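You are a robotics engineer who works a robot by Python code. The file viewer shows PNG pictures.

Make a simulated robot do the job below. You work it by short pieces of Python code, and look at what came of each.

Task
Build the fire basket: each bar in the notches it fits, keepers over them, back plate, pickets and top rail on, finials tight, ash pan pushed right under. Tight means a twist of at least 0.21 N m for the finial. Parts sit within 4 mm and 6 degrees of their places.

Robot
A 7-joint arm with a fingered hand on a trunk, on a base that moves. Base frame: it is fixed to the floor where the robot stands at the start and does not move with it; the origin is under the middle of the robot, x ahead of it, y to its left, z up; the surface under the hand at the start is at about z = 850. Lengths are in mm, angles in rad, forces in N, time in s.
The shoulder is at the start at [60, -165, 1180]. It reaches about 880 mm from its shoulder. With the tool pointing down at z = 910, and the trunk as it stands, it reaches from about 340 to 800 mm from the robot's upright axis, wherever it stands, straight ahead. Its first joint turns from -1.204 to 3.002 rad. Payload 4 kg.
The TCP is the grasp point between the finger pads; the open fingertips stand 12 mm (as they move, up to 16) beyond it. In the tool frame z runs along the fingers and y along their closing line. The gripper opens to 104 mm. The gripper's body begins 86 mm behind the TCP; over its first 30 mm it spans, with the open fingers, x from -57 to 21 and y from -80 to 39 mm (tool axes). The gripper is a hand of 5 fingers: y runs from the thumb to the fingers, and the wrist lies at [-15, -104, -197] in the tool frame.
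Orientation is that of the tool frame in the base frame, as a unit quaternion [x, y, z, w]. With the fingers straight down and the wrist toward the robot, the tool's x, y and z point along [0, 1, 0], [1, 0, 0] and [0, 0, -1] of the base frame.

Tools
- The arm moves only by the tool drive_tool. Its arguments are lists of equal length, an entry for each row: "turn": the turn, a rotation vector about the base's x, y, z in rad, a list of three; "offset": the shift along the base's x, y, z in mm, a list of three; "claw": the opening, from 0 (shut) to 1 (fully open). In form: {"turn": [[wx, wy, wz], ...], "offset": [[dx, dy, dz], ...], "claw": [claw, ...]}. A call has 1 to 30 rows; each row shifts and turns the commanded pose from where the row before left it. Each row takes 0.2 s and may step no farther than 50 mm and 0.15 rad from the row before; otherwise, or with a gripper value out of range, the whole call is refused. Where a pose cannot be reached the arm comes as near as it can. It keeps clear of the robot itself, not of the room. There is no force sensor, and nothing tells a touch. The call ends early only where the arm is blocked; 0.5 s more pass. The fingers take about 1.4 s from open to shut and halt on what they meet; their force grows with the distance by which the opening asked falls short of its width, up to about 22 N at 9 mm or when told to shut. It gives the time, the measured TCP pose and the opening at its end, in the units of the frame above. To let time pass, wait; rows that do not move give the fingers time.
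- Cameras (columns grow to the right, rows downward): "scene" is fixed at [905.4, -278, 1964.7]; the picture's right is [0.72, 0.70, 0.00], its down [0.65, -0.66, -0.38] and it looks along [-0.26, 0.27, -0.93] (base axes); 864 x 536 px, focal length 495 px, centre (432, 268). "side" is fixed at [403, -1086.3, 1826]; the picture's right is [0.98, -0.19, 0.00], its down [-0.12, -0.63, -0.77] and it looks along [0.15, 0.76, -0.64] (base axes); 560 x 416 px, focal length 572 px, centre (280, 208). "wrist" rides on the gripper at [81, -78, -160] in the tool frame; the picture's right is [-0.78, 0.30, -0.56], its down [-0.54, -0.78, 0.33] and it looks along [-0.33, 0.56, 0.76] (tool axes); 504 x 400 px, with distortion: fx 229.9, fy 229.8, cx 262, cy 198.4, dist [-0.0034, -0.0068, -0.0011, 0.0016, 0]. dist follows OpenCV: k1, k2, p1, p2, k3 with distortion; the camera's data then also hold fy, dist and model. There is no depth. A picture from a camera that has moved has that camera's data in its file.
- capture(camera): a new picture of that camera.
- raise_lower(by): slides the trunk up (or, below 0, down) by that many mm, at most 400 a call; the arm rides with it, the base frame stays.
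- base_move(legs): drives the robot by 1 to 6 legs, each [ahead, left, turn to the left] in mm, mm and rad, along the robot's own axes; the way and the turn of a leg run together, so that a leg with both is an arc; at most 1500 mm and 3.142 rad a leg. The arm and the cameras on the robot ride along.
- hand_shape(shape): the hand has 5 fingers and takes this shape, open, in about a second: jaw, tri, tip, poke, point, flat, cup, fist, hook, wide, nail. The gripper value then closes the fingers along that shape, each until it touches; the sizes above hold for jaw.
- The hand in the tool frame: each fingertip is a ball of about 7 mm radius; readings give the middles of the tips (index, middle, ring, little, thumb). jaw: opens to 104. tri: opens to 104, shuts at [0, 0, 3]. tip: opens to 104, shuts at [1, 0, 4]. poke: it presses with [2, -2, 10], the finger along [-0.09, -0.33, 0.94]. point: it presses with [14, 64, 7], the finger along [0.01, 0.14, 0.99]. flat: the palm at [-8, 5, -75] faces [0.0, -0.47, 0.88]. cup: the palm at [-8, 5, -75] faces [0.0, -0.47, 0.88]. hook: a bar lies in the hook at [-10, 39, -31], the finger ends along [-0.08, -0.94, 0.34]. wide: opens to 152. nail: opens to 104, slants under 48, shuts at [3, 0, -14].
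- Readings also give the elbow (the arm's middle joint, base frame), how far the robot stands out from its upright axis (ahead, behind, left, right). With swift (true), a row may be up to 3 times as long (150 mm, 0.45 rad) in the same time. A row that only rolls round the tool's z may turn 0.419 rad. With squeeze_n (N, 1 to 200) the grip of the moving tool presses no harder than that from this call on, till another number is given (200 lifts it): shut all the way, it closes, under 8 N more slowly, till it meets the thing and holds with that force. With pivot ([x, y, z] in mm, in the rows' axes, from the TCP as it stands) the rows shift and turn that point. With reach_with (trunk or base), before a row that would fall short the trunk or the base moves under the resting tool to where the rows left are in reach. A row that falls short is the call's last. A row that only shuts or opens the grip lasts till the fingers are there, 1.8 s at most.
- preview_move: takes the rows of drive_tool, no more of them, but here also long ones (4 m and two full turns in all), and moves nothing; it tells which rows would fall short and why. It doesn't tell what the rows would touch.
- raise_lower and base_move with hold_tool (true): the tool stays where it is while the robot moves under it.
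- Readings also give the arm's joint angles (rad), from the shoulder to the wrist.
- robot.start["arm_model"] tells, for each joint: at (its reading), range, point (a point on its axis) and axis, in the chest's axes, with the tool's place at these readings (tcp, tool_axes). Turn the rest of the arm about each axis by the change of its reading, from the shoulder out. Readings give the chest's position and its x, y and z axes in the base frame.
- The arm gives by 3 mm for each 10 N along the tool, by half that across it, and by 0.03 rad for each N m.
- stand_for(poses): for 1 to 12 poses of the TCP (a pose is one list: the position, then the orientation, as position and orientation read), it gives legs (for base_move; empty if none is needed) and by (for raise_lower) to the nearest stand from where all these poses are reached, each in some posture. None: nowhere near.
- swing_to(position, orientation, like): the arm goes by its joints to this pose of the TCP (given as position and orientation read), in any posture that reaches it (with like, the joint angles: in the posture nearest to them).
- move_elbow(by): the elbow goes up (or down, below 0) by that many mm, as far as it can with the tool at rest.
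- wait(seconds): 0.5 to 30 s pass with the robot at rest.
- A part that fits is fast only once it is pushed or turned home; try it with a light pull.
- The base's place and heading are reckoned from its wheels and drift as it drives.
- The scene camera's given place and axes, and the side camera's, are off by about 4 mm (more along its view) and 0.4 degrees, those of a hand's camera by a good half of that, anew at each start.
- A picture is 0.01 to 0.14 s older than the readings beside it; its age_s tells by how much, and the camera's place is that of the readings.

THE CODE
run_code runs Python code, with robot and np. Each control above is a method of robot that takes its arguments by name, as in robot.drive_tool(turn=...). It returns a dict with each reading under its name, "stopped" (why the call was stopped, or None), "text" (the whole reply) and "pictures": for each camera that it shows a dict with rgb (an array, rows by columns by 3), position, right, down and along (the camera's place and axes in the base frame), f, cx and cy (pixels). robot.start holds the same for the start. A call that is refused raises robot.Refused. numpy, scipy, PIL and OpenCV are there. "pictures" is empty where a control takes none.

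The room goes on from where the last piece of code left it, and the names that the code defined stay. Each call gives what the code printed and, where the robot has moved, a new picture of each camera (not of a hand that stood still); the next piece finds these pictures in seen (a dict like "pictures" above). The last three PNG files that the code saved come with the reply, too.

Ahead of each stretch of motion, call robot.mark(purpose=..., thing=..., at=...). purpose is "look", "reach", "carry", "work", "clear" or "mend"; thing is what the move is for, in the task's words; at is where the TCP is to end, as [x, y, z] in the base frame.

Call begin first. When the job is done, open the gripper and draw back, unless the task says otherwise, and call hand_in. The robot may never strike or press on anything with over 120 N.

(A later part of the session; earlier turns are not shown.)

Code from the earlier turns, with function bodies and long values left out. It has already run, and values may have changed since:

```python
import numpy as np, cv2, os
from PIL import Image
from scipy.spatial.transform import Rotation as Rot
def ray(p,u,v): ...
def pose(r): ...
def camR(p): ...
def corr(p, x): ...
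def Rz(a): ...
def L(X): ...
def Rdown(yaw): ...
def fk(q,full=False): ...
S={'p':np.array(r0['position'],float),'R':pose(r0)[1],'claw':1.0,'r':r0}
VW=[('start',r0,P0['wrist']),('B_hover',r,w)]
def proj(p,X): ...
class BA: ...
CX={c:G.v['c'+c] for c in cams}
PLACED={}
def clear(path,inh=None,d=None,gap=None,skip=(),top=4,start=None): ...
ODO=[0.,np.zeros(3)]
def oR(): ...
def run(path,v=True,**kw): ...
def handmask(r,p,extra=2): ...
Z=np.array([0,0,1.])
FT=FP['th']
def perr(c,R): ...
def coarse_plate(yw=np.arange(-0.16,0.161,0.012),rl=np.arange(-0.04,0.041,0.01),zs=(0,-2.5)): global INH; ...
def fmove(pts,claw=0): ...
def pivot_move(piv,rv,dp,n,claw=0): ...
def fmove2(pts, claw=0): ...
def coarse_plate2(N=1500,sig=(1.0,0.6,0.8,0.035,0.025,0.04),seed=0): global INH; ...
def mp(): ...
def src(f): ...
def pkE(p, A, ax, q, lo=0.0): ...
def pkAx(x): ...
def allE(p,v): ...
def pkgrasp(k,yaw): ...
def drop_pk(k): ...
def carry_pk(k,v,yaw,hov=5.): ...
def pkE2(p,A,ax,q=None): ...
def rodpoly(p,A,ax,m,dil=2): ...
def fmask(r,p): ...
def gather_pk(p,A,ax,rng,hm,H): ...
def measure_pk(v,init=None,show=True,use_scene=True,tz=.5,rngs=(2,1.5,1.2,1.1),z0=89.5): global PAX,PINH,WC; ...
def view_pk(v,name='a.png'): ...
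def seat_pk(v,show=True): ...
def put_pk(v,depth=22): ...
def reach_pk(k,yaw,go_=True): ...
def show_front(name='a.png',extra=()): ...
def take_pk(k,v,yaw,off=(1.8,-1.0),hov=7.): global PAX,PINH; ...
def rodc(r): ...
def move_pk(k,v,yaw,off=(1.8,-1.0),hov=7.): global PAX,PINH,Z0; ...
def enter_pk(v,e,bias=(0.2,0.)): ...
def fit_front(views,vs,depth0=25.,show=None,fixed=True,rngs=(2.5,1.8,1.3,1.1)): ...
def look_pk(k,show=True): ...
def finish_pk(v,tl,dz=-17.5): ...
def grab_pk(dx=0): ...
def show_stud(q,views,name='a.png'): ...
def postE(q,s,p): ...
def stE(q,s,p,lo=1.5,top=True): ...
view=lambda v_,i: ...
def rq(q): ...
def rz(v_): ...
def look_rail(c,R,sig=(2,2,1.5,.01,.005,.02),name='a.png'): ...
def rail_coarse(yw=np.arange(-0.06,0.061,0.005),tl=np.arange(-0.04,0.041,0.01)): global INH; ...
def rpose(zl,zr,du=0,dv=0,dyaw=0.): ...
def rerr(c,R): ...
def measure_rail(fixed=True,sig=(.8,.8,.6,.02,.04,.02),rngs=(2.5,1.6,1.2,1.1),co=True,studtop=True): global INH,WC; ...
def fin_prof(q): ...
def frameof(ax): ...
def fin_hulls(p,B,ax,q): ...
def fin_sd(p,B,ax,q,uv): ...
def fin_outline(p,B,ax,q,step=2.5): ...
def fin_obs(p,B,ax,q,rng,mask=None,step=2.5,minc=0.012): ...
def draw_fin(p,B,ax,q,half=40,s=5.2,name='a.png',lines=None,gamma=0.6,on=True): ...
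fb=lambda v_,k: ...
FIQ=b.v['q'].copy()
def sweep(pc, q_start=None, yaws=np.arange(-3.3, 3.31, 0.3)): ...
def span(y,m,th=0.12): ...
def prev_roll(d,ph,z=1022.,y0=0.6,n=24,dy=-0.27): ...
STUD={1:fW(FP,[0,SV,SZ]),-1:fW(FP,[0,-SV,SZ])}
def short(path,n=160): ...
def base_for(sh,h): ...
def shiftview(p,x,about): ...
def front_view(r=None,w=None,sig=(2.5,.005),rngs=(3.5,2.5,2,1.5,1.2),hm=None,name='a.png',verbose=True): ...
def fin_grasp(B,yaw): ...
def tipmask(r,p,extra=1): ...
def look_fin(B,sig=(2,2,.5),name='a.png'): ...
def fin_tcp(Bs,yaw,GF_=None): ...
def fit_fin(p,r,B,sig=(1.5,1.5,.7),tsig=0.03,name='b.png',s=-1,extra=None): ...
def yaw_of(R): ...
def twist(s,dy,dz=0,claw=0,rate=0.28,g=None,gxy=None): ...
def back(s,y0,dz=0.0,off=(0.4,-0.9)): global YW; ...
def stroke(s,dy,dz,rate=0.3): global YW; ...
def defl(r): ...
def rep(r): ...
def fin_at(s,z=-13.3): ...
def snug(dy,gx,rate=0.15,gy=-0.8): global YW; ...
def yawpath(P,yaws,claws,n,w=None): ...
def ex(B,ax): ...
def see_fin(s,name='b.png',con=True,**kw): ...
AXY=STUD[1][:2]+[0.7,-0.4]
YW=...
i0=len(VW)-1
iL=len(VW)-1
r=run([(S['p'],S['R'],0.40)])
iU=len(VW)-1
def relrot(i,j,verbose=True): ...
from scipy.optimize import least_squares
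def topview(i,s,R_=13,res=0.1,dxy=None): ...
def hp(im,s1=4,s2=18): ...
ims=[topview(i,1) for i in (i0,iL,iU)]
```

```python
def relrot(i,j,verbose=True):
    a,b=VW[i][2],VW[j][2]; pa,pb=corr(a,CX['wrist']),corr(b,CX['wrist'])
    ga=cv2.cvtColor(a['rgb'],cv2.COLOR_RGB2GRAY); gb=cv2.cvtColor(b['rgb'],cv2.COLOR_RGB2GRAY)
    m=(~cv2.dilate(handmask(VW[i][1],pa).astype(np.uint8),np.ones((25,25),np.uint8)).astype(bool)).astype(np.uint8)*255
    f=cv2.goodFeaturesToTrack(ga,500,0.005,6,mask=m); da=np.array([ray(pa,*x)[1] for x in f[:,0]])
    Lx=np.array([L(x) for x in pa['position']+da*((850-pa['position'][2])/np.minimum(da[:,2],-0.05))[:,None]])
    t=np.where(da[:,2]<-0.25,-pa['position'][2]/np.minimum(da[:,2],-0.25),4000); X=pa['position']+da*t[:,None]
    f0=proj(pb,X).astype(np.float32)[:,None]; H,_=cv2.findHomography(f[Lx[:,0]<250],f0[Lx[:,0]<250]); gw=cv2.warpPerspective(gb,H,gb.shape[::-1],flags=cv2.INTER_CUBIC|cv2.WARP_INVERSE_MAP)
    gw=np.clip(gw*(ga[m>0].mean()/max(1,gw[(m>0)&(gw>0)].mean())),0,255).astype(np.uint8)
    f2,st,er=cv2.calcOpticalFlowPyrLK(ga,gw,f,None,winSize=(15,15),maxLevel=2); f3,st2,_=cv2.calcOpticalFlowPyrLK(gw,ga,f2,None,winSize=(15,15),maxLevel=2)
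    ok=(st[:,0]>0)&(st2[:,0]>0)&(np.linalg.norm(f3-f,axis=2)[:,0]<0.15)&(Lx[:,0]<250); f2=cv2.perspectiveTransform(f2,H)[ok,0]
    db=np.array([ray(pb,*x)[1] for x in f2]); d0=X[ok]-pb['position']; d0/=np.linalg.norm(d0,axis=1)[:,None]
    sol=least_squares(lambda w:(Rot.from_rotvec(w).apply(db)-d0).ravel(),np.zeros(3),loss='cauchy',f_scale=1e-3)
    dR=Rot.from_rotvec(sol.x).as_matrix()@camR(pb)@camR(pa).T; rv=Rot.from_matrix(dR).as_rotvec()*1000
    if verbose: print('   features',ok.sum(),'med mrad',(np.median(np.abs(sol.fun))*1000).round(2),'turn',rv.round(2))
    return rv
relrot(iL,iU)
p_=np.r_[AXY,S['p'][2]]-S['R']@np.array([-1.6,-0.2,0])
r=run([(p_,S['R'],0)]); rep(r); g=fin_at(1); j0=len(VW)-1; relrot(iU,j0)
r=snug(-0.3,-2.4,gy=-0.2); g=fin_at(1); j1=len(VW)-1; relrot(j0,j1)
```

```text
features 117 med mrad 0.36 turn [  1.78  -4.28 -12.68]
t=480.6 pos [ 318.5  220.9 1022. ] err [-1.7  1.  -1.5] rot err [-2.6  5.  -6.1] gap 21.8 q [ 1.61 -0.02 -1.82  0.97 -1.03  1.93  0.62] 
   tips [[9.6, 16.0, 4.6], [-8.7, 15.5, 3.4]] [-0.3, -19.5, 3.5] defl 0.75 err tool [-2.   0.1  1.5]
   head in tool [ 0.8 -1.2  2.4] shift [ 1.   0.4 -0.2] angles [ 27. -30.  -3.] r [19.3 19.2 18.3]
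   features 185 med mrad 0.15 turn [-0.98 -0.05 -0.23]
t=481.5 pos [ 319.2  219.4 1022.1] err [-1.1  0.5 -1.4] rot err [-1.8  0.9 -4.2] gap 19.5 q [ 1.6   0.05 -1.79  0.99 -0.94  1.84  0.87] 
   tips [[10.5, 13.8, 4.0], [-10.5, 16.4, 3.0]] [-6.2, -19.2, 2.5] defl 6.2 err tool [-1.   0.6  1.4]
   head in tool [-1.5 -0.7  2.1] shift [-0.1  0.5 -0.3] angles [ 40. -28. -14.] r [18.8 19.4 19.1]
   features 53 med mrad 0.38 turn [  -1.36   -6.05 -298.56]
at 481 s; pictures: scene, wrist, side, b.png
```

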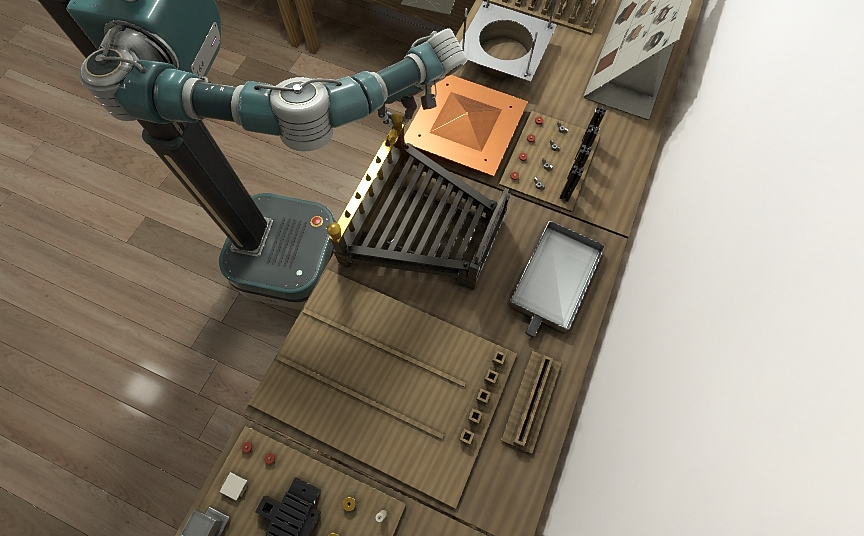

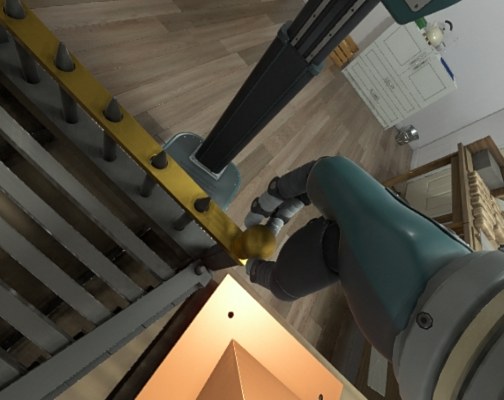

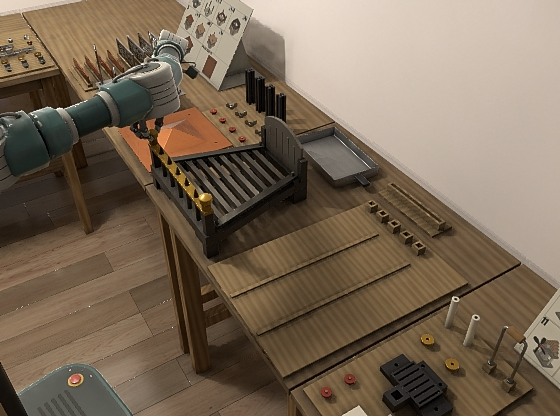

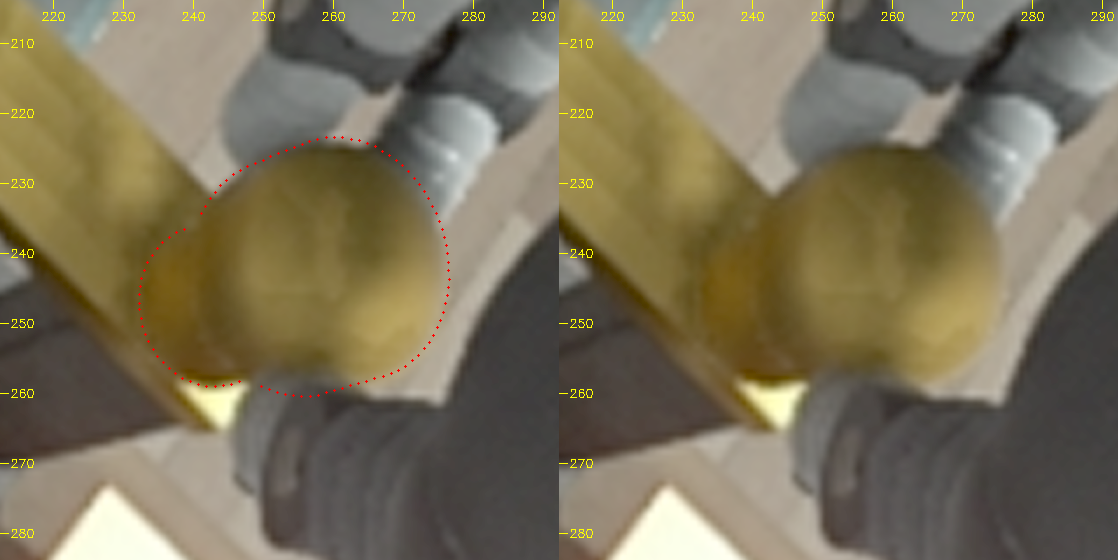

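```python
for i in range(150,len(VW)): 
    r_=VW[i][1]; print(i,VW[i][0],r_['clock'],r_['finger_gap'],np.round(r_['position'],1),round(yaw_of(pose(r_)[1]),4),r_['joint angles'])
```

```text
150 fv 372.6 18.7 [ 431.6  -76.2 1026.4] 1.4371 [1.874, 1.466, -2.018, 2.063, -1.382, 0.819, 2.758]
151 fv 378.2 42.1 [ 431.2  -74.9 1026. ] 0.865 [1.943, 1.494, -2.1, 2.267, -2.023, 0.871, -2.513]
152 fv 384.0 19.0 [ 431.1  -75.9 1025.4] 1.4411 [1.981, 1.456, -2.133, 2.065, -1.372, 0.805, 2.751]
153 fv 389.6 41.7 [ 430.4  -75.8 1023.9] 0.8624 [1.909, 1.494, -2.077, 2.264, -2.03, 0.867, -2.513]
154 fv 396.5 16.9 [ 430.7  -72.3 1022.7] 2.6442 [1.848, 1.112, -2.063, 1.646, -0.808, 1.386, 1.407]
155 fv 397.3 16.3 [ 435.1  -70.1 1024.1] 2.2931 [1.871, 1.229, -2.066, 1.744, -0.843, 1.187, 1.686]
156 fin 397.3 16.3 [ 435.1  -70.1 1024.1] 2.2931 [1.871, 1.229, -2.066, 1.744, -0.843, 1.187, 1.686]
157 fin 399.0 43.8 [ 429.7  -75.3 1022.8] 2.293 [1.869, 1.23, -2.07, 1.749, -0.846, 1.19, 1.691]
158 fin 401.0 25.6 [ 429.1  -74.2 1024.7] 2.293 [1.876, 1.236, -2.07, 1.754, -0.855, 1.196, 1.698]
159 fin 401.9 19.1 [ 426.7  -76.2 1025.6] 1.9985 [1.904, 1.335, -2.08, 1.868, -0.96, 1.03, 1.993]
160 fin 402.8 17.1 [ 422.6  -72.7 1025.1] 1.6973 [1.929, 1.415, -2.094, 1.983, -1.141, 0.883, 2.365]
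161 fv 404.3 50.5 [ 418.9  -77.9 1051.4] 1.6933 [1.967, 1.443, -2.044, 2.018, -1.15, 0.955, 2.421]
162 fin 409.3 46.2 [ 583.9 -387.6  920.2] -1.6004 [1.703, 1.316, -2.178, 1.384, -1.951, 1.531, -0.817]
163 fin 411.1 41.6 [ 584.7 -391.   889.5] -1.6044 [1.62, 1.279, -2.185, 1.332, -1.932, 1.449, -0.794]
164 fin 412.8 22.0 [ 584.7 -390.9  889.5] -1.6044 [1.62, 1.278, -2.185, 1.332, -1.932, 1.449, -0.792]
165 fv 418.5 21.1 [ 319.6  221.4 1044.6] 1.5552 [1.703, 0.578, -1.796, 1.89, -1.777, 0.787, -2.712]
166 fv 419.6 20.6 [ 319.2  221.1 1032.9] 1.5632 [1.689, 0.576, -1.819, 1.888, -1.796, 0.761, -2.712]
167 fv 420.5 20.7 [ 319.2  221.7 1029.8] 1.5612 [1.681, 0.574, -1.822, 1.883, -1.808, 0.756, -2.709]
168 fv 425.1 19.3 [ 318.3  222.4 1028.9] 1.8886 [1.894, 0.485, -2.103, 1.763, -1.136, 0.531, 2.826]
169 fv 431.5 42.4 [ 317.9  222.6 1027.3] 1.5532 [1.943, 0.473, -2.147, 1.885, -1.691, 0.503, -2.625]
170 fv 438.0 18.5 [ 316.1  222.5 1027.5] 1.8906 [1.885, 0.482, -2.1, 1.761, -1.145, 0.532, 2.833]
171 fv 443.7 40.5 [ 317.7  223.7 1026.3] 1.5572 [1.951, 0.468, -2.157, 1.881, -1.688, 0.492, -2.623]
172 fv 449.9 17.7 [ 317.9  222.  1025.1] 1.8866 [1.887, 0.485, -2.1, 1.766, -1.154, 0.524, 2.841]
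173 fv 455.7 39.8 [ 317.1  222.3 1024.9] 1.5512 [1.95, 0.463, -2.164, 1.887, -1.712, 0.489, -2.595]
174 fin 463.2 18.2 [ 317.1  222.  1022.2] 1.8804 [1.883, 0.483, -2.1, 1.772, -1.176, 0.524, 2.866]
175 fv 469.2 39.5 [ 317.5  222.6 1022.7] 1.5512 [1.941, 0.466, -2.155, 1.887, -1.716, 0.497, -2.599]
176 fin 476.4 18.7 [ 322.1  219.1 1021.2] -1.9405 [1.609, -0.044, -1.796, 1.007, -1.168, 1.998, 0.429]
177 fin 477.2 17.7 [ 313.8  224.4 1022.4] -2.1817 [1.585, -0.019, -1.761, 0.969, -1.077, 1.962, 0.63]
178 fin 478.9 42.5 [ 319.   221.2 1022.6] -2.1944 [1.614, -0.019, -1.822, 0.97, -1.026, 1.929, 0.616]
179 fin 480.6 21.8 [ 318.5  220.9 1022. ] -2.1944 [1.614, -0.019, -1.822, 0.97, -1.026, 1.929, 0.616]
180 fin 481.5 19.5 [ 319.2  219.4 1022.1] -2.4926 [1.6, 0.049, -1.791, 0.993, -0.944, 1.836, 0.871]
at 481 s; pictures: none, as the robot has not moved
```

```python
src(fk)
def cmp_(i,j):
    a,b=VW[i][1],VW[j][1]; qa,qb=np.array(a['joint angles']),np.array(b['joint angles'])
    print(i,j,'dq mrad',((qb-qa)*1000).round(0),'dp',np.round(np.array(b['position'])-a['position'],1),'chest',np.round(np.array(b['chest position'])-a['chest position'],1),(Rot.from_matrix(np.array(b['chest axes']).T@np.array(a['chest axes'])).as_rotvec()*1000).round(1),'base',np.round(np.array(b['robot x, y, heading'])-a['robot x, y, heading'],3))
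    C=np.array(a['chest axes']).T; fa,fb=fk(qa),fk(qb); print('   fk dp',np.round(C@(fb[0]-fa[0]),1),'fk rot',(C@Rot.from_matrix(fb[1]@fa[1].T).as_rotvec()*1000).round(1))
    try: relrot(i,j)
    except Exception as e: print(e)
for i,j in ((154,156),(156,157),(157,158),(158,159),(159,160),(160,161),(176,177),(177,178),(179,180)): cmp_(i,j)
```

```text
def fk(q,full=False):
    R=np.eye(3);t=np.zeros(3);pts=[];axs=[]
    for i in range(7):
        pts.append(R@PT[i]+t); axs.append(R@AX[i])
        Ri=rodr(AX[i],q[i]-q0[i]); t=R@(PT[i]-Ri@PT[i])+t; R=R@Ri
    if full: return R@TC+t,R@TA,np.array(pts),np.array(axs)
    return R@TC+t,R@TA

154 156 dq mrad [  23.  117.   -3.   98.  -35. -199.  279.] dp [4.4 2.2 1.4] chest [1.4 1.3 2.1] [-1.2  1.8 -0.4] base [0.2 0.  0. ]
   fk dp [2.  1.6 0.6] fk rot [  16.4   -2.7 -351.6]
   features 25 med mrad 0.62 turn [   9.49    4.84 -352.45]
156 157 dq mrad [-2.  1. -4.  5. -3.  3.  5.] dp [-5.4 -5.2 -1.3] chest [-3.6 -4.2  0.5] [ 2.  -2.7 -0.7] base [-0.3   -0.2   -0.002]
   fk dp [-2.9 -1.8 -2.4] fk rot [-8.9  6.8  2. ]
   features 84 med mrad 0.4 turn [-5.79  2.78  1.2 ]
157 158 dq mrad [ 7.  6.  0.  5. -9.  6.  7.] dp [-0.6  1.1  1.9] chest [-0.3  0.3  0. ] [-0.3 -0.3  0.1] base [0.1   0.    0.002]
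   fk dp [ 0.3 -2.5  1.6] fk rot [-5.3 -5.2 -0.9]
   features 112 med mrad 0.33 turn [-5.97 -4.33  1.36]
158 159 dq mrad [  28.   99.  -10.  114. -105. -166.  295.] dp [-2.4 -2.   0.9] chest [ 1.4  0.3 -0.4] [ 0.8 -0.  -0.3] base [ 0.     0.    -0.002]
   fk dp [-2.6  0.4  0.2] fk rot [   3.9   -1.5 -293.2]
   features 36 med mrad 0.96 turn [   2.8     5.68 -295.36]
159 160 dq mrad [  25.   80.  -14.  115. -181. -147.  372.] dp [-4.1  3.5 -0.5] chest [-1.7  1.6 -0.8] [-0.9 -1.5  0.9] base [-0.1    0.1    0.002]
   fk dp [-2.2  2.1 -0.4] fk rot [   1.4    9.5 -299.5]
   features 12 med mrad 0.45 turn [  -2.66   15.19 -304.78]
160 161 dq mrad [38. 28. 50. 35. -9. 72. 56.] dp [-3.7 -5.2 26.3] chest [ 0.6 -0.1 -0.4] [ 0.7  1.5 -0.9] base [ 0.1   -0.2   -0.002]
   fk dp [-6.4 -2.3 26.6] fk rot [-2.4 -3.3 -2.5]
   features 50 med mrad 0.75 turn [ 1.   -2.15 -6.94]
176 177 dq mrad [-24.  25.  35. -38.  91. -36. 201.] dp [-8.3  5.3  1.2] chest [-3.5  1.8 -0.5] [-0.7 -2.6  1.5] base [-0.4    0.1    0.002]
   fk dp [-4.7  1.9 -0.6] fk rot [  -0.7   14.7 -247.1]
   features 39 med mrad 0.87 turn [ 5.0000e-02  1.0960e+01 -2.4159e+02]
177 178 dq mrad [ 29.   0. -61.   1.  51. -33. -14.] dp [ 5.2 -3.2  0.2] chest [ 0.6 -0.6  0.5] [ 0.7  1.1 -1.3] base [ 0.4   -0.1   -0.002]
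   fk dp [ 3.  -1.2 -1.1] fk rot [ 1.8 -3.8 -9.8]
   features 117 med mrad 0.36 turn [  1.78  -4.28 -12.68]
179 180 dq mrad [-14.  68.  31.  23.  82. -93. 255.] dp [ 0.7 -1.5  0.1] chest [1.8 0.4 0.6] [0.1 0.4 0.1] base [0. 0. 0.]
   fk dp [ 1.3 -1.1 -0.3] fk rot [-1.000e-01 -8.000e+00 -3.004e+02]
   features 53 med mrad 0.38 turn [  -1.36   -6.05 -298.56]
at 481 s; pictures: none, as the robot has not moved
```

```python
r=snug(-0.16,-3.0,gy=-0.2,rate=0.08); g=fin_at(1); cmp_(len(VW)-2,len(VW)-1)
```

```text
t=482.4 pos [ 319.   219.  1022.2] err [-1.2  0.8 -1.3] rot err [-6.2  1.4 -3.6] gap 18.0 q [ 1.6   0.09 -1.78  1.02 -0.9   1.78  1.  ] 
   tips [[10.5, 13.8, 4.0], [-10.5, 16.4, 3.0]] [-7.1, -18.3, 1.8] defl 7.1 err tool [-1.3  0.7  1.3]
   head in tool [ 0.1 -2.3  1.6] shift [ 2.1 -0.9  0.1] angles [ 33. -30. -24.] r [19.2 21.6 17.5]
180 181 dq mrad [ -5.  40.  13.  25.  40. -61. 131.] dp [-0.2 -0.4  0.1] chest [-0.3  0.   0. ] [ 0.  -0.2  0.1] base [0.    0.    0.002]
   fk dp [-0.2 -0.3  0.3] fk rot [  -3.5    2.2 -155.8]
   features 91 med mrad 0.47 turn [  -5.08    1.03 -155.05]
at 482 s; pictures: scene, wrist, side, b.png
```

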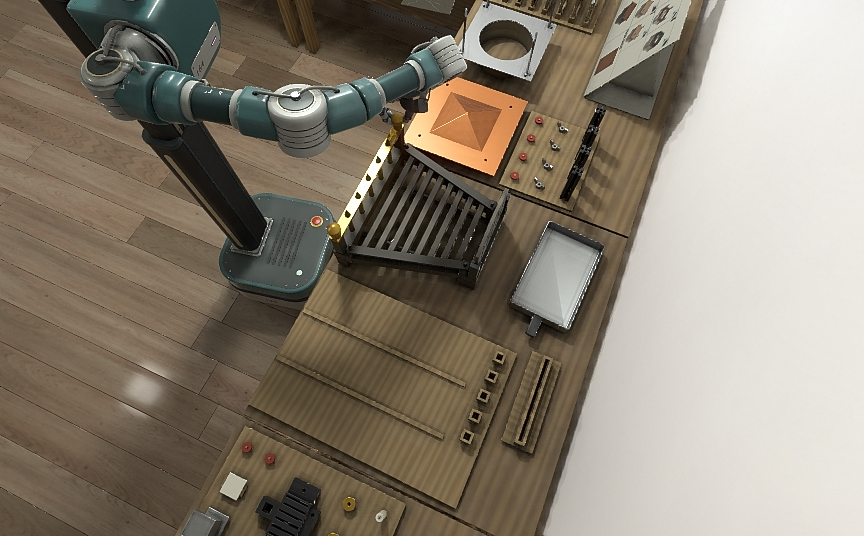

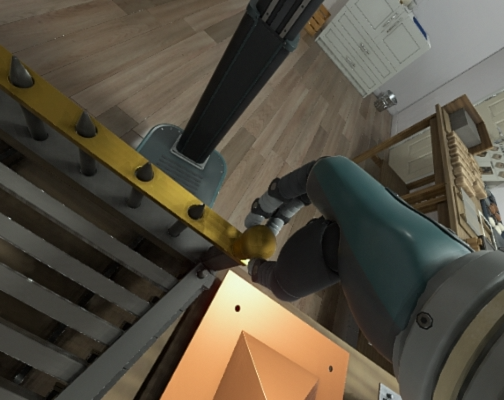

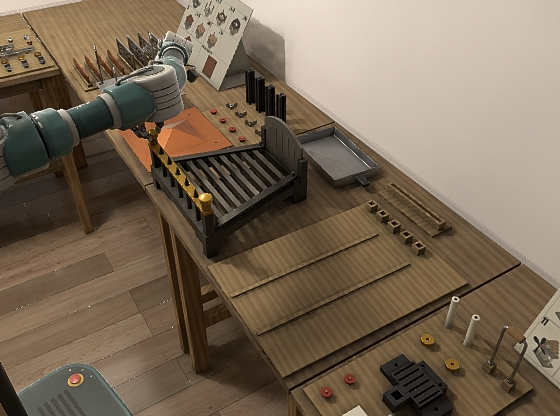

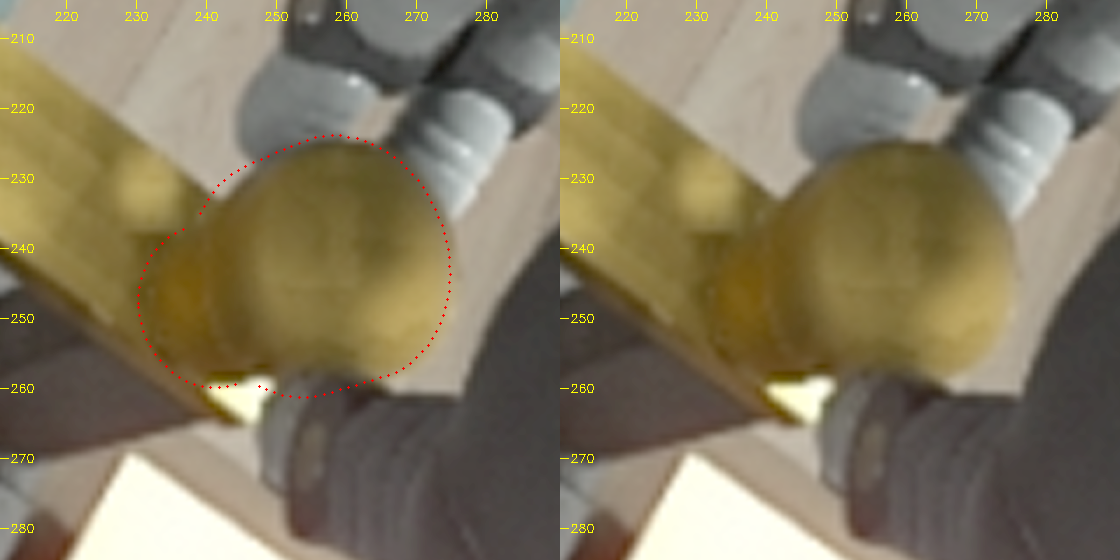

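```python
r=snug(-0.16,-3.3,gy=-0.2,rate=0.08); g=fin_at(1); cmp_(len(VW)-2,len(VW)-1); relrot(j0,len(VW)-1)
```

```text
t=483.2 pos [ 318.8  220.3 1021.6] err [-1.1  2.5 -1.9] rot err [-1.6  1.2  3.3] gap 18.1 q [ 1.59  0.14 -1.76  1.07 -0.88  1.69  1.13] 
   tips [[10.5, 13.8, 4.0], [-10.3, 16.3, 2.7]] [-7.1, -18.3, 1.8] defl 7.2 err tool [-2.7  0.2  1.9]
   head in tool [-0.6 -1.5  1.5] shift [ 0.4  0.4 -0.1] angles [ 36. -29. -21.] r [18.8 20.2 18.1]
181 182 dq mrad [ -3.  51.  13.  52.  28. -84. 132.] dp [-0.2  1.3 -0.6] chest [0.3 0.5 0. ] [-0.4  0.2  0.1] base [0. 0. 0.]
   fk dp [-1.   0.  -0.3] fk rot [   5.8   -0.9 -153.8]
   features 108 med mrad 0.41 turn [   3.05   -1.56 -149.93]
   features 1 med mrad 0.0 turn [ -16.08  -12.86 -603.61]
at 483 s; pictures: scene, wrist, side, b.png
```

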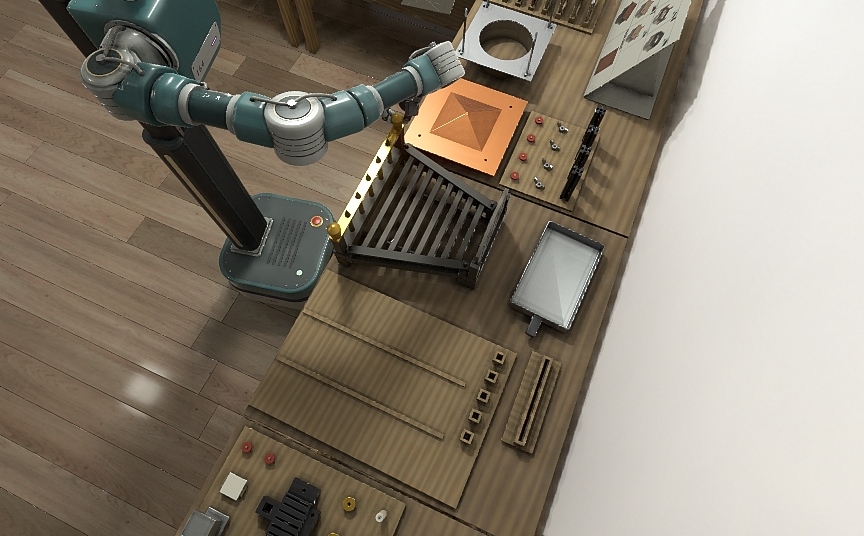

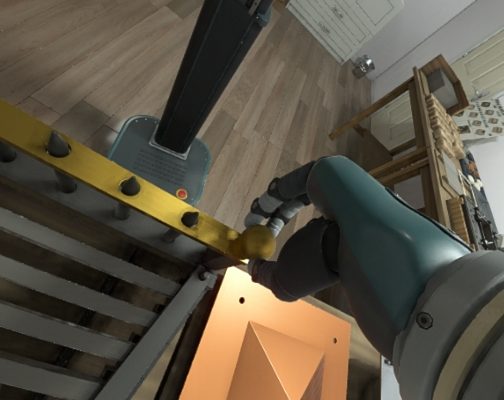

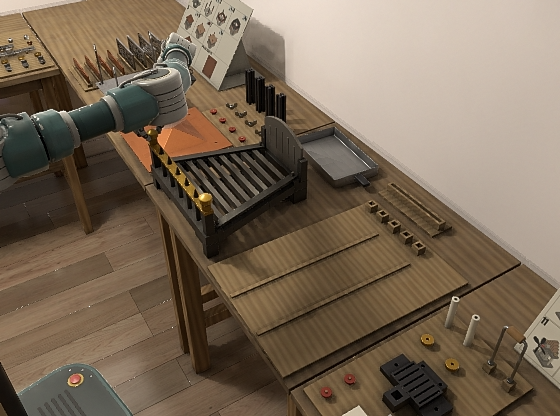

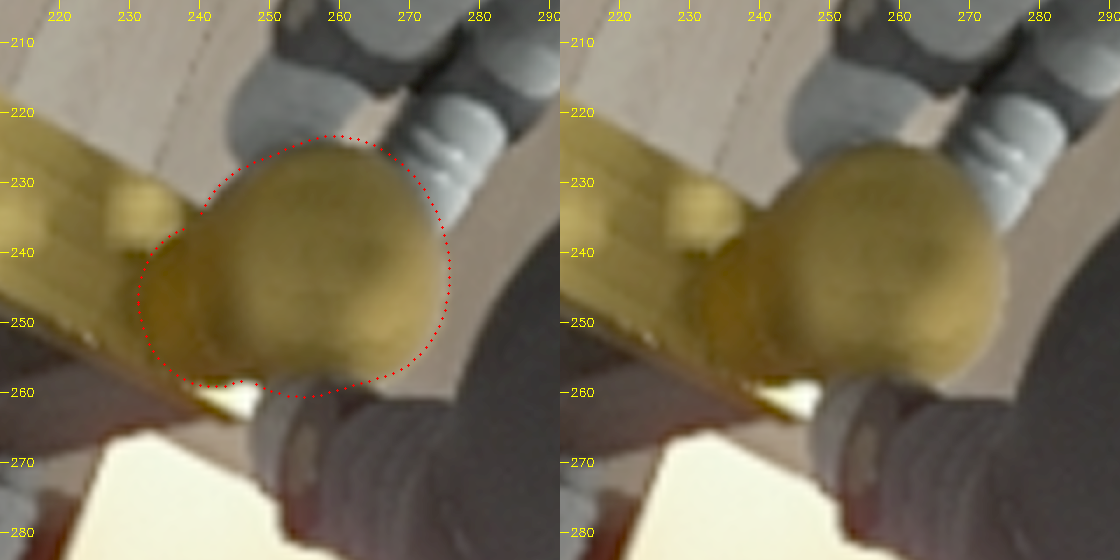

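```python
robot.mark(purpose='clear',thing='finial',at=[float(x) for x in oR().T@(S['p']+Z*30-ODO[1])])
r=run([(S['p'],S['R'],0.46)]); rep(r); g=fin_at(1); cmp_(len(VW)-2,len(VW)-1)
```

```text
t=484.9 pos [ 319.2  218.7 1021.6] err [-0.7  0.9 -1.9] rot err [ 0.7  4.4 -8.3] gap 47.7 q [ 1.59  0.14 -1.76  1.07 -0.87  1.68  1.14] 
   tips [[8.7, 31.5, 4.7], [-9.1, 30.3, 3.9]] [0.1, -32.1, 3.3] defl -0.3 err tool [-1.1  0.3  1.9]
   head in tool [-1.7 -1.4  1.6] shift [ 0.9  1.  -0.5] angles [ 17. -13.   3.] r [34.5 32.6 30.7]
182 183 dq mrad [ 0.  5.  0.  3.  2. -7.  9.] dp [ 0.4 -1.6  0. ] chest [ 0.  -0.3  0. ] [ 0.2 -0.  -0.3] base [ 0.     0.    -0.002]
   fk dp [ 0.8 -0.2 -0.2] fk rot [  0.6  -0.4 -13.4]
   features 156 med mrad 0.19 turn [  1.1    2.13 -13.2 ]
at 485 s; pictures: scene, wrist, side, b.png
```

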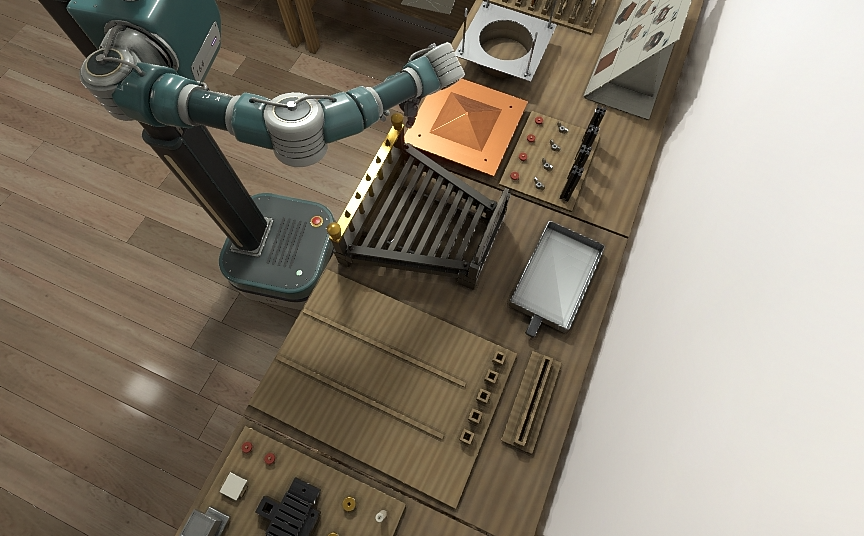

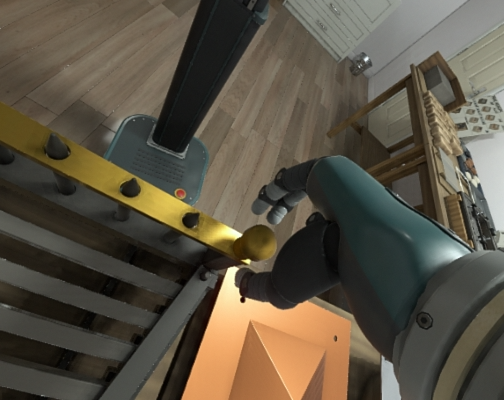

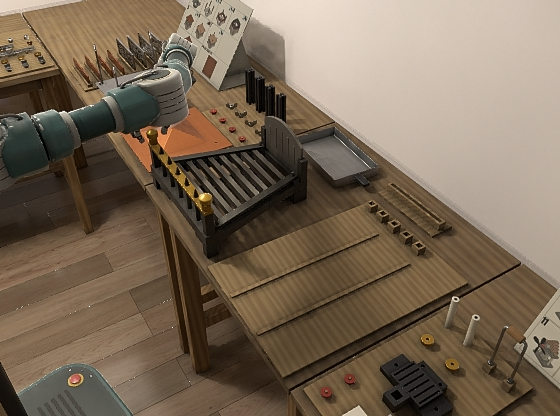

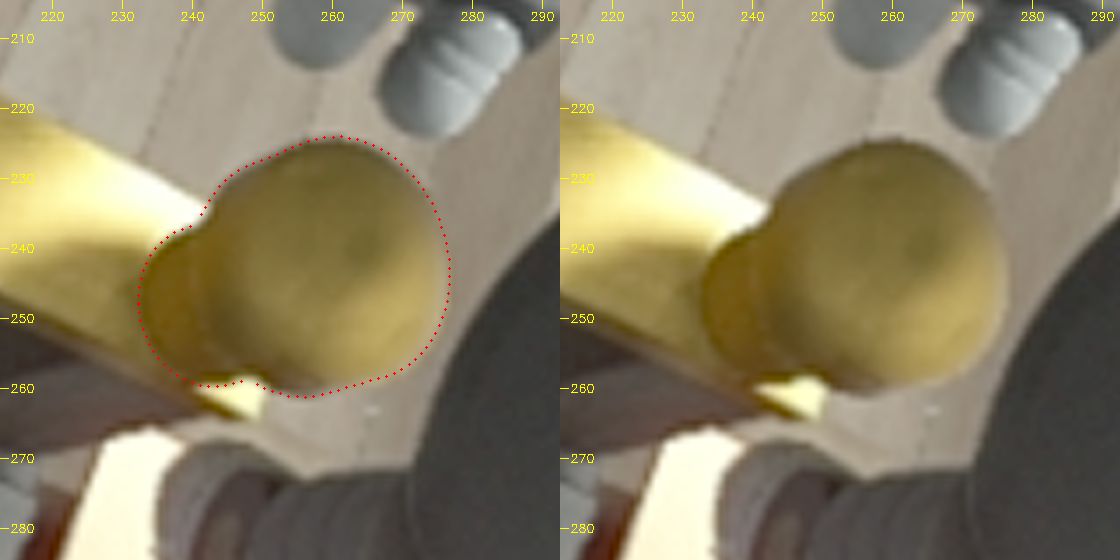

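```python
PLACED['finL']=(STUD[1]+Z*(-13.3+20),np.array([29.,29,40]),Rz(FT))
AXY=STUD[-1][:2]+[0.3,-0.3]; Y1=-1.45
Rg=Rdown(Y1); pg=np.r_[AXY,1021.9]-Rg@np.array([-1.4,-0.3,0]); a=S['p'].copy()
up=[(a+Z*9,S['R'],0.46),(a+Z*24,S['R'],0.46)]; a2=up[-1][0]; e=pg+Z*28
tr=yawpath([a2,a2+Z*30,e+Z*38,e],(YW,Y1),(0.46,0.44),12)
dn=[(pg+Z*15,Rg,0.44),(pg+Z*5,Rg,0.44),(pg,Rg,0.42)]
path=up+tr+dn
st_=np.array([(np.linalg.norm(x[0]-y[0]),Rot.from_matrix(x[1]@y[1].T).magnitude()) for x,y in zip(path,[(a,S['R'],0)]+path)]); print(st_.max(0)); print(np.round([x[0] for x in path]))
s_=short(path); print(s_); clear(path[2:-3],start=dict(p=a2,R=S['R'],claw=0.46))
```

```text
[30.62319524  0.12694487]
[[ 320.  218. 1032.]
 [ 320.  218. 1047.]
 [ 325.  205. 1058.]
 [ 335.  177. 1065.]
 [ 346.  149. 1069.]
 [ 357.  120. 1072.]
 [ 368.   91. 1073.]
 [ 379.   63. 1074.]
 [ 390.   34. 1074.]
 [ 401.    6. 1073.]
 [ 412.  -23. 1071.]
 [ 423.  -51. 1066.]
 [ 430.  -71. 1058.]
 [ 433.  -77. 1050.]
 [ 433.  -77. 1037.]
 [ 433.  -77. 1027.]
 [ 433.  -77. 1022.]]
None
clear: hand-pfinR 12.0@11, hand-pfinL 14.7@0, hand-ppkt@-104 33.8@11, hand-studR 41.3@11 of 12
at 485 s; pictures: scene, wrist, side
```

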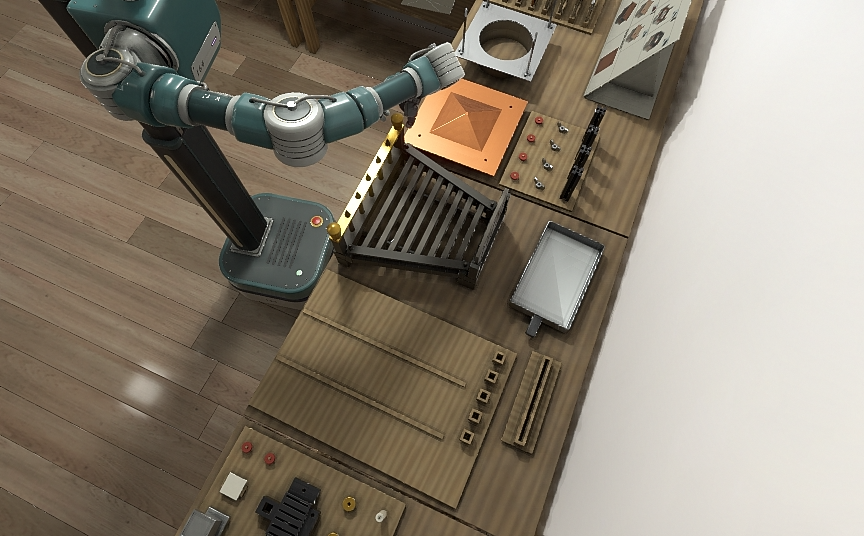

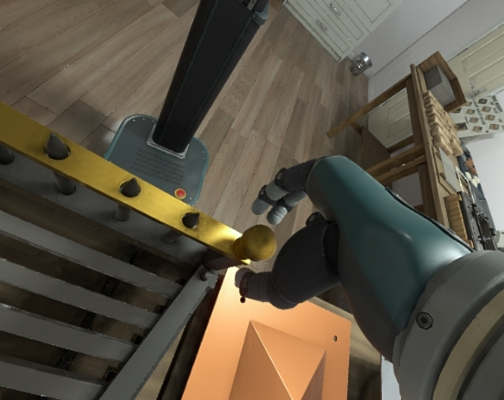

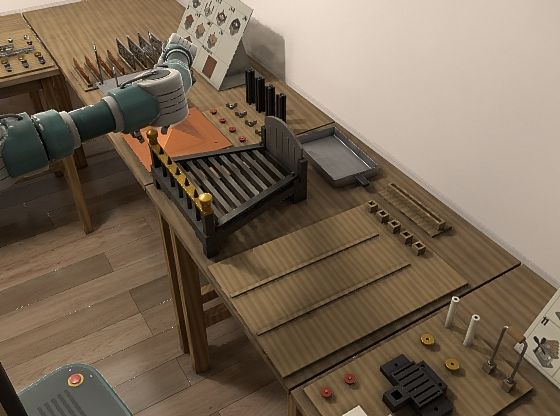

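```python
robot.mark(purpose='reach',thing='finial',at=[float(x) for x in oR().T@(pg-ODO[1])])
r=run(path); YW=Y1; rep(r); g=fin_at(-1); k0=len(VW)-1
```

```text
t=488.7 pos [ 433.   -77.4 1021.5] err [ 0.4 -0.7 -0.4] rot err [  1.9   2.1 -12.3] gap 44.8 q [ 1.97  0.77 -2.23  1.91 -1.47  1.78 -0.1 ] 
   tips [[9.0, 29.2, 3.5], [-7.7, 29.2, 3.5]] [0.0, -29.1, 3.0] defl 0.65 err tool [0.3 0.8 0.4]
   head in tool [-0.5 -0.7  1.1] shift [ 0.1 -0.2 -0.2] angles [ 18. -14.   1.] r [31.4 30.7 28.4]
at 489 s; pictures: scene, wrist, side, b.png
```

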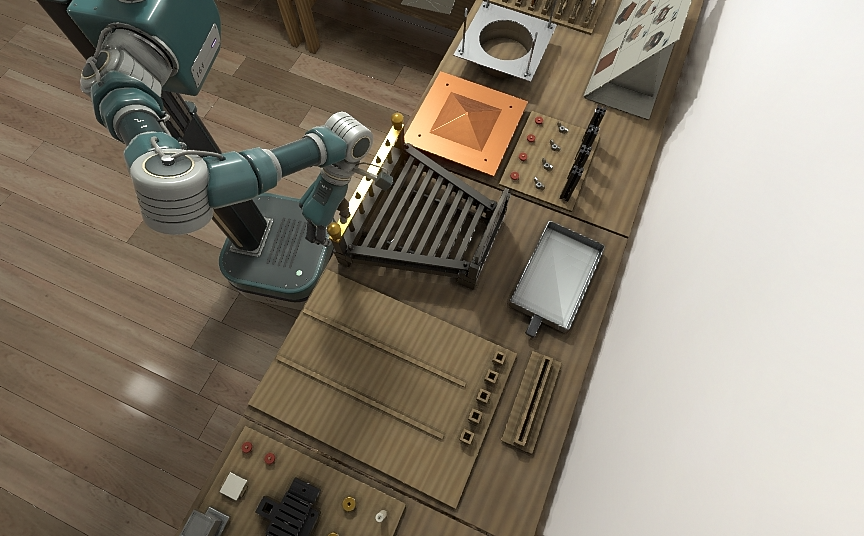

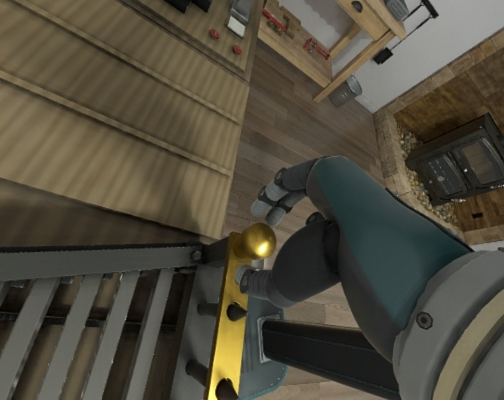

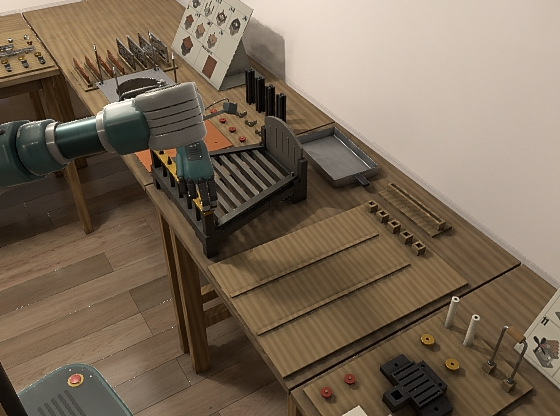

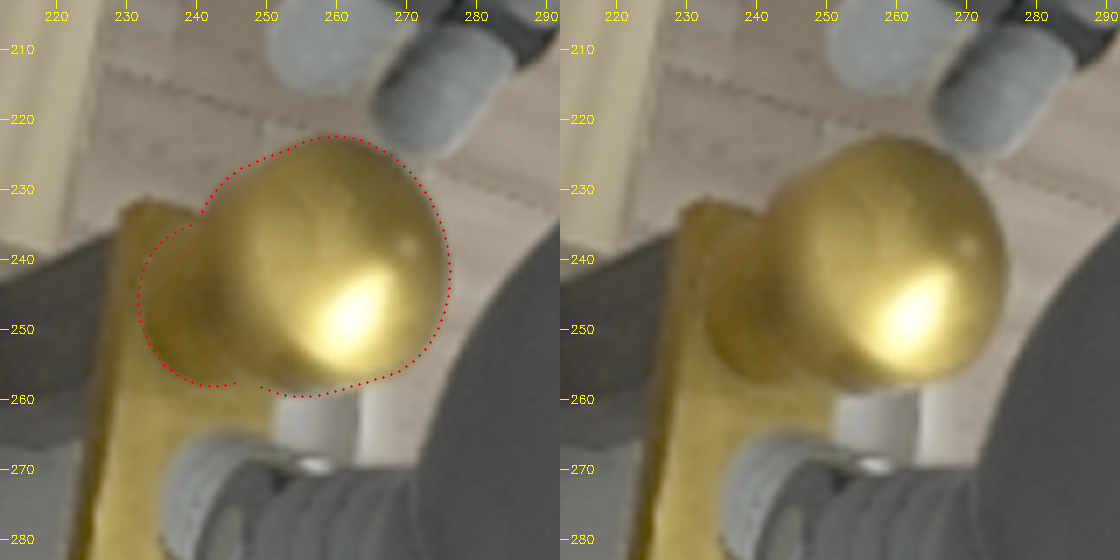

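```python
robot.mark(purpose='work',thing='finial',at=[float(x) for x in oR().T@(pg-ODO[1])])
r=run([(S['p']+Z*0.7,S['R'],0)]); rep(r); g=fin_at(-1); lag=relrot(len(VW)-2,len(VW)-1)[2]; print('lag',lag)
r=snug(-0.3,-2.3,gy=-0.3); g=fin_at(-1); lag+=relrot(len(VW)-2,len(VW)-1)[2]+300; print('lag',lag)
```

```text
t=490.4 pos [ 433.2  -77.  1021.9] err [ 0.6 -0.3 -0.7] rot err [  1.9   2.1 -12.3] gap 21.2 q [ 1.97  0.77 -2.23  1.91 -1.47  1.78 -0.1 ] 
   tips [[9.2, 17.2, 4.3], [-8.9, 17.7, 2.9]] [-0.3, -20.1, 3.2] defl 0.45 err tool [0.6 0.4 0.7]
   head in tool [-0.4 -0.5  1.4] shift [ 0.4 -0.  -0.1] angles [ 29. -25.   0.] r [20.1 20.  19.6]
   features 166 med mrad 0.1 turn [ 0.35 -0.62 -0.13]
lag -0.13153902120694153
t=491.3 pos [ 433.7  -76.9 1021. ] err [ 0.3  0.4 -1.6] rot err [ 2.  -0.2 -0.7] gap 20.1 q [ 1.94  0.76 -2.2   1.8  -1.33  1.8   0.08] 
   tips [[10.0, 14.8, 3.7], [-8.3, 18.2, 4.0]] [-5.3, -18.9, 2.8] defl 6.15 err tool [ 0.3 -0.4  1.6]
   head in tool [-2.4 -0.8  1. ] shift [-0.5  0.7 -0.1] angles [ 38. -17.  -9.] r [20.  19.9 18.3]
   features 46 med mrad 0.46 turn [  -2.25   -0.87 -289.4 ]
lag 10.465500653249824
at 491 s; pictures: scene, wrist, side, b.png
```

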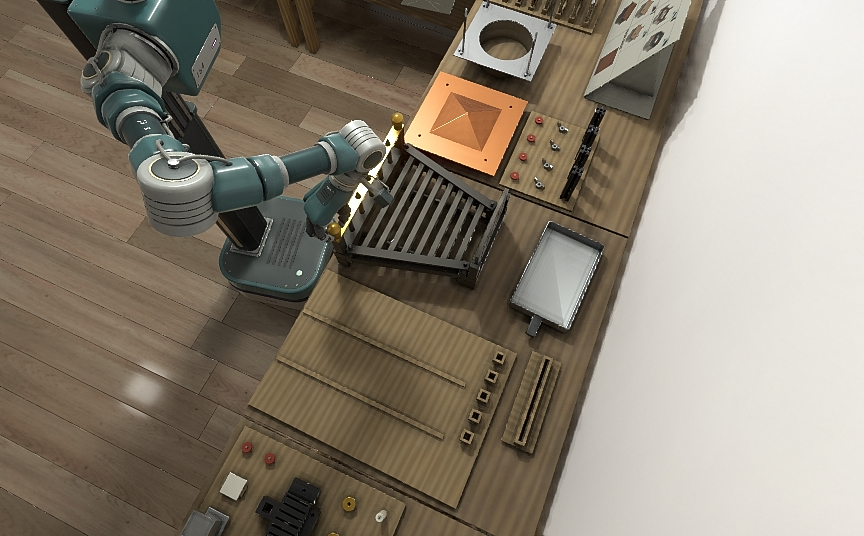

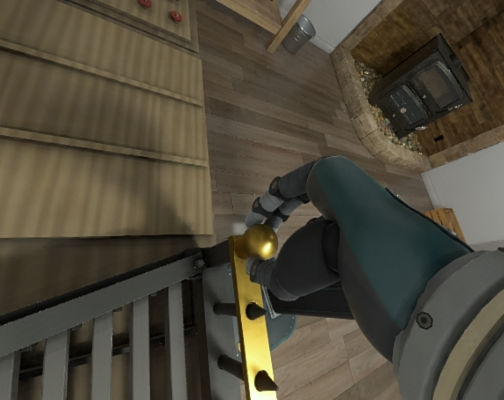

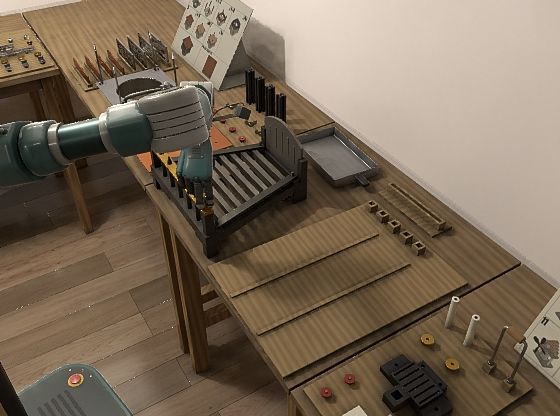

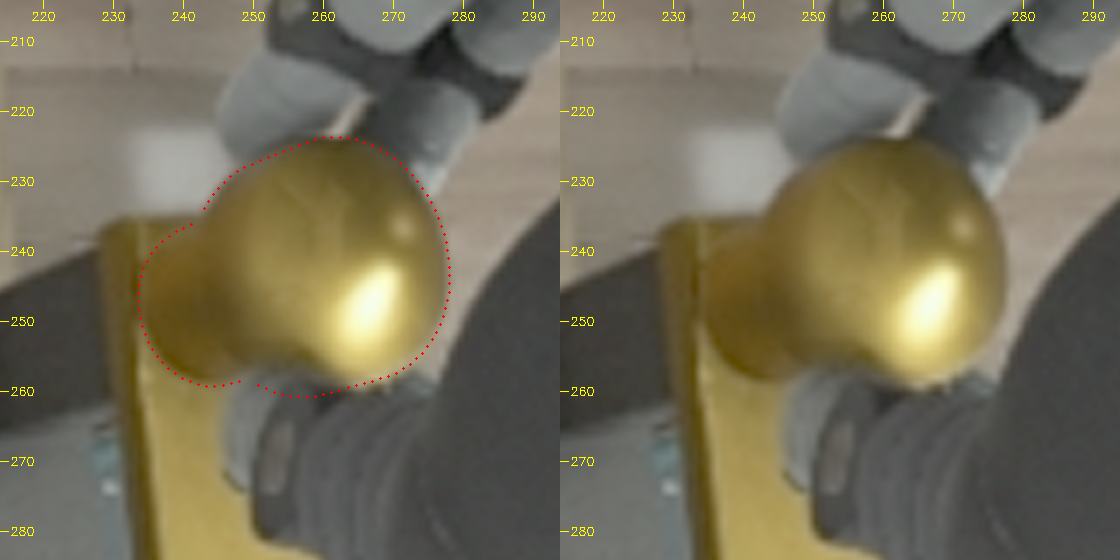

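```python
r=snug(-0.16,-2.3,gy=-0.3,rate=0.08); g=fin_at(-1); lag+=relrot(len(VW)-2,len(VW)-1)[2]+160; print('lag',lag)
```

```text
t=492.1 pos [ 432.   -77.8 1021.6] err [-1.2 -0.2 -1. ] rot err [0.  0.  0.1] gap 18.7 q [ 1.92  0.77 -2.19  1.75 -1.25  1.81  0.18] 
   tips [[10.0, 14.8, 3.7], [-8.3, 18.2, 4.0]] [-5.3, -18.9, 2.8] defl 6.15 err tool [-1.1  0.6  1. ]
   head in tool [-1.  -0.9  0.9] shift [-0.1  0.  -0.1] angles [ 35. -21. -13.] r [19.1 20.4 18.5]
   features 117 med mrad 0.32 turn [  -3.13   -0.52 -153.79]
lag 16.677430032041123
at 492 s; pictures: scene, wrist, side, b.png
```

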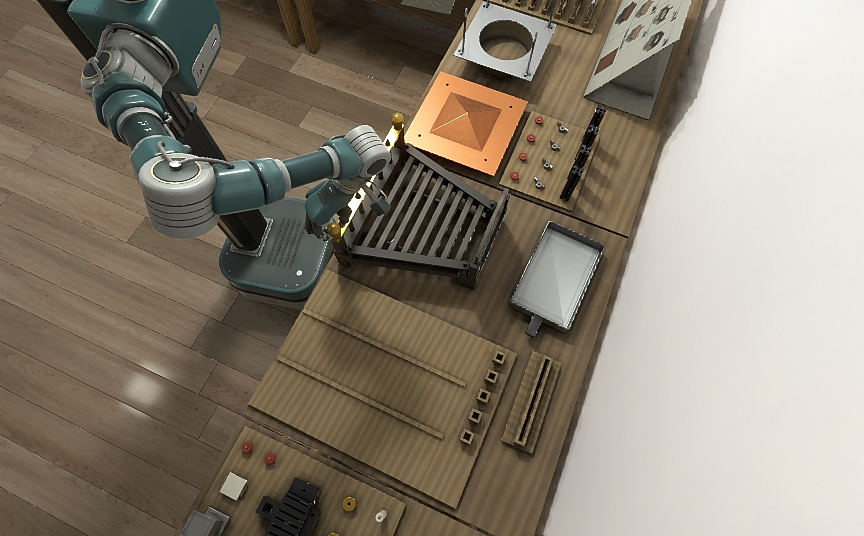

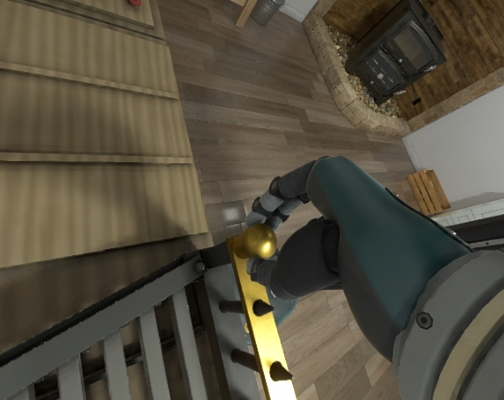

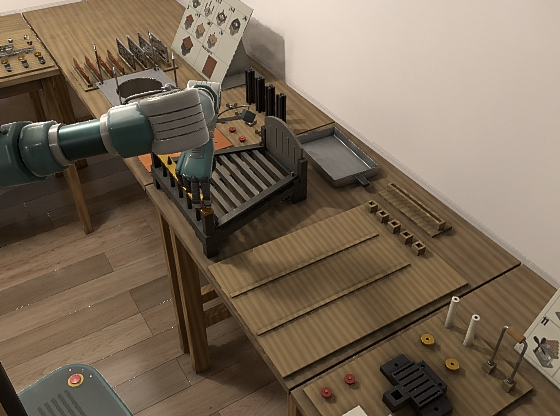

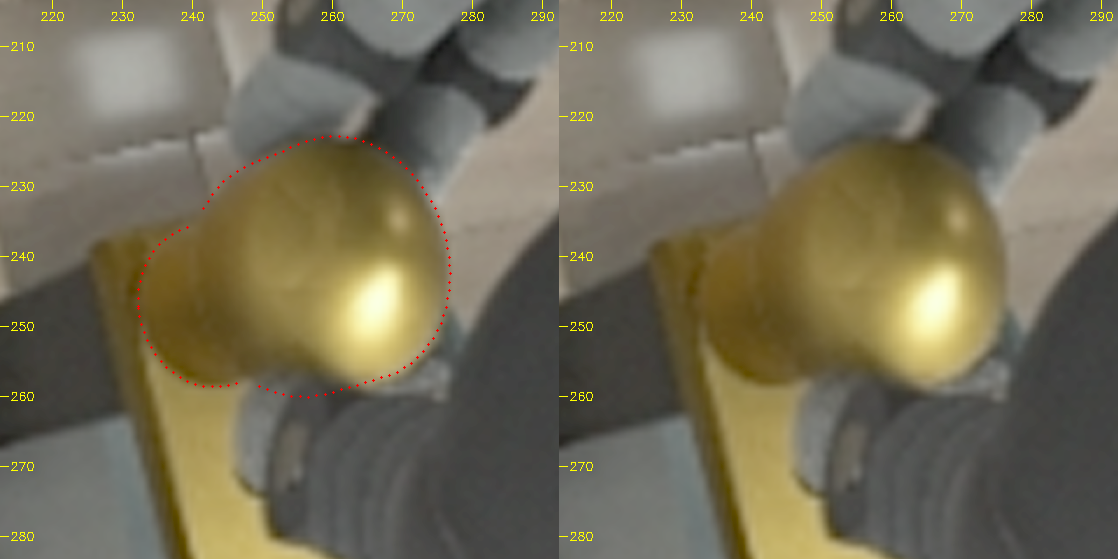

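```python
r=snug(-0.16,-3.0,gy=-0.3,rate=0.08); g=fin_at(-1); lag+=relrot(len(VW)-2,len(VW)-1)[2]+160; print('lag',lag)
```

```text
t=492.9 pos [ 430.9  -77.6 1021.3] err [-2.7  0.7 -1.3] rot err [ 1.9 -0.5  6.7] gap 18.8 q [ 1.91  0.78 -2.18  1.7  -1.19  1.81  0.28] 
   tips [[10.3, 15.7, 4.2], [-10.2, 16.7, 3.0]] [-5.3, -18.9, 2.8] defl 5.35 err tool [-2.7  0.7  1.3]
   head in tool [-0.2 -1.2  0.2] shift [-0.1  0.4  0.1] angles [ 32. -29. -16.] r [19.9 20.5 18.4]
   features 93 med mrad 0.38 turn [   2.61   -3.04 -157.24]
lag 19.433393740578715
at 493 s; pictures: scene, wrist, side, b.png
```

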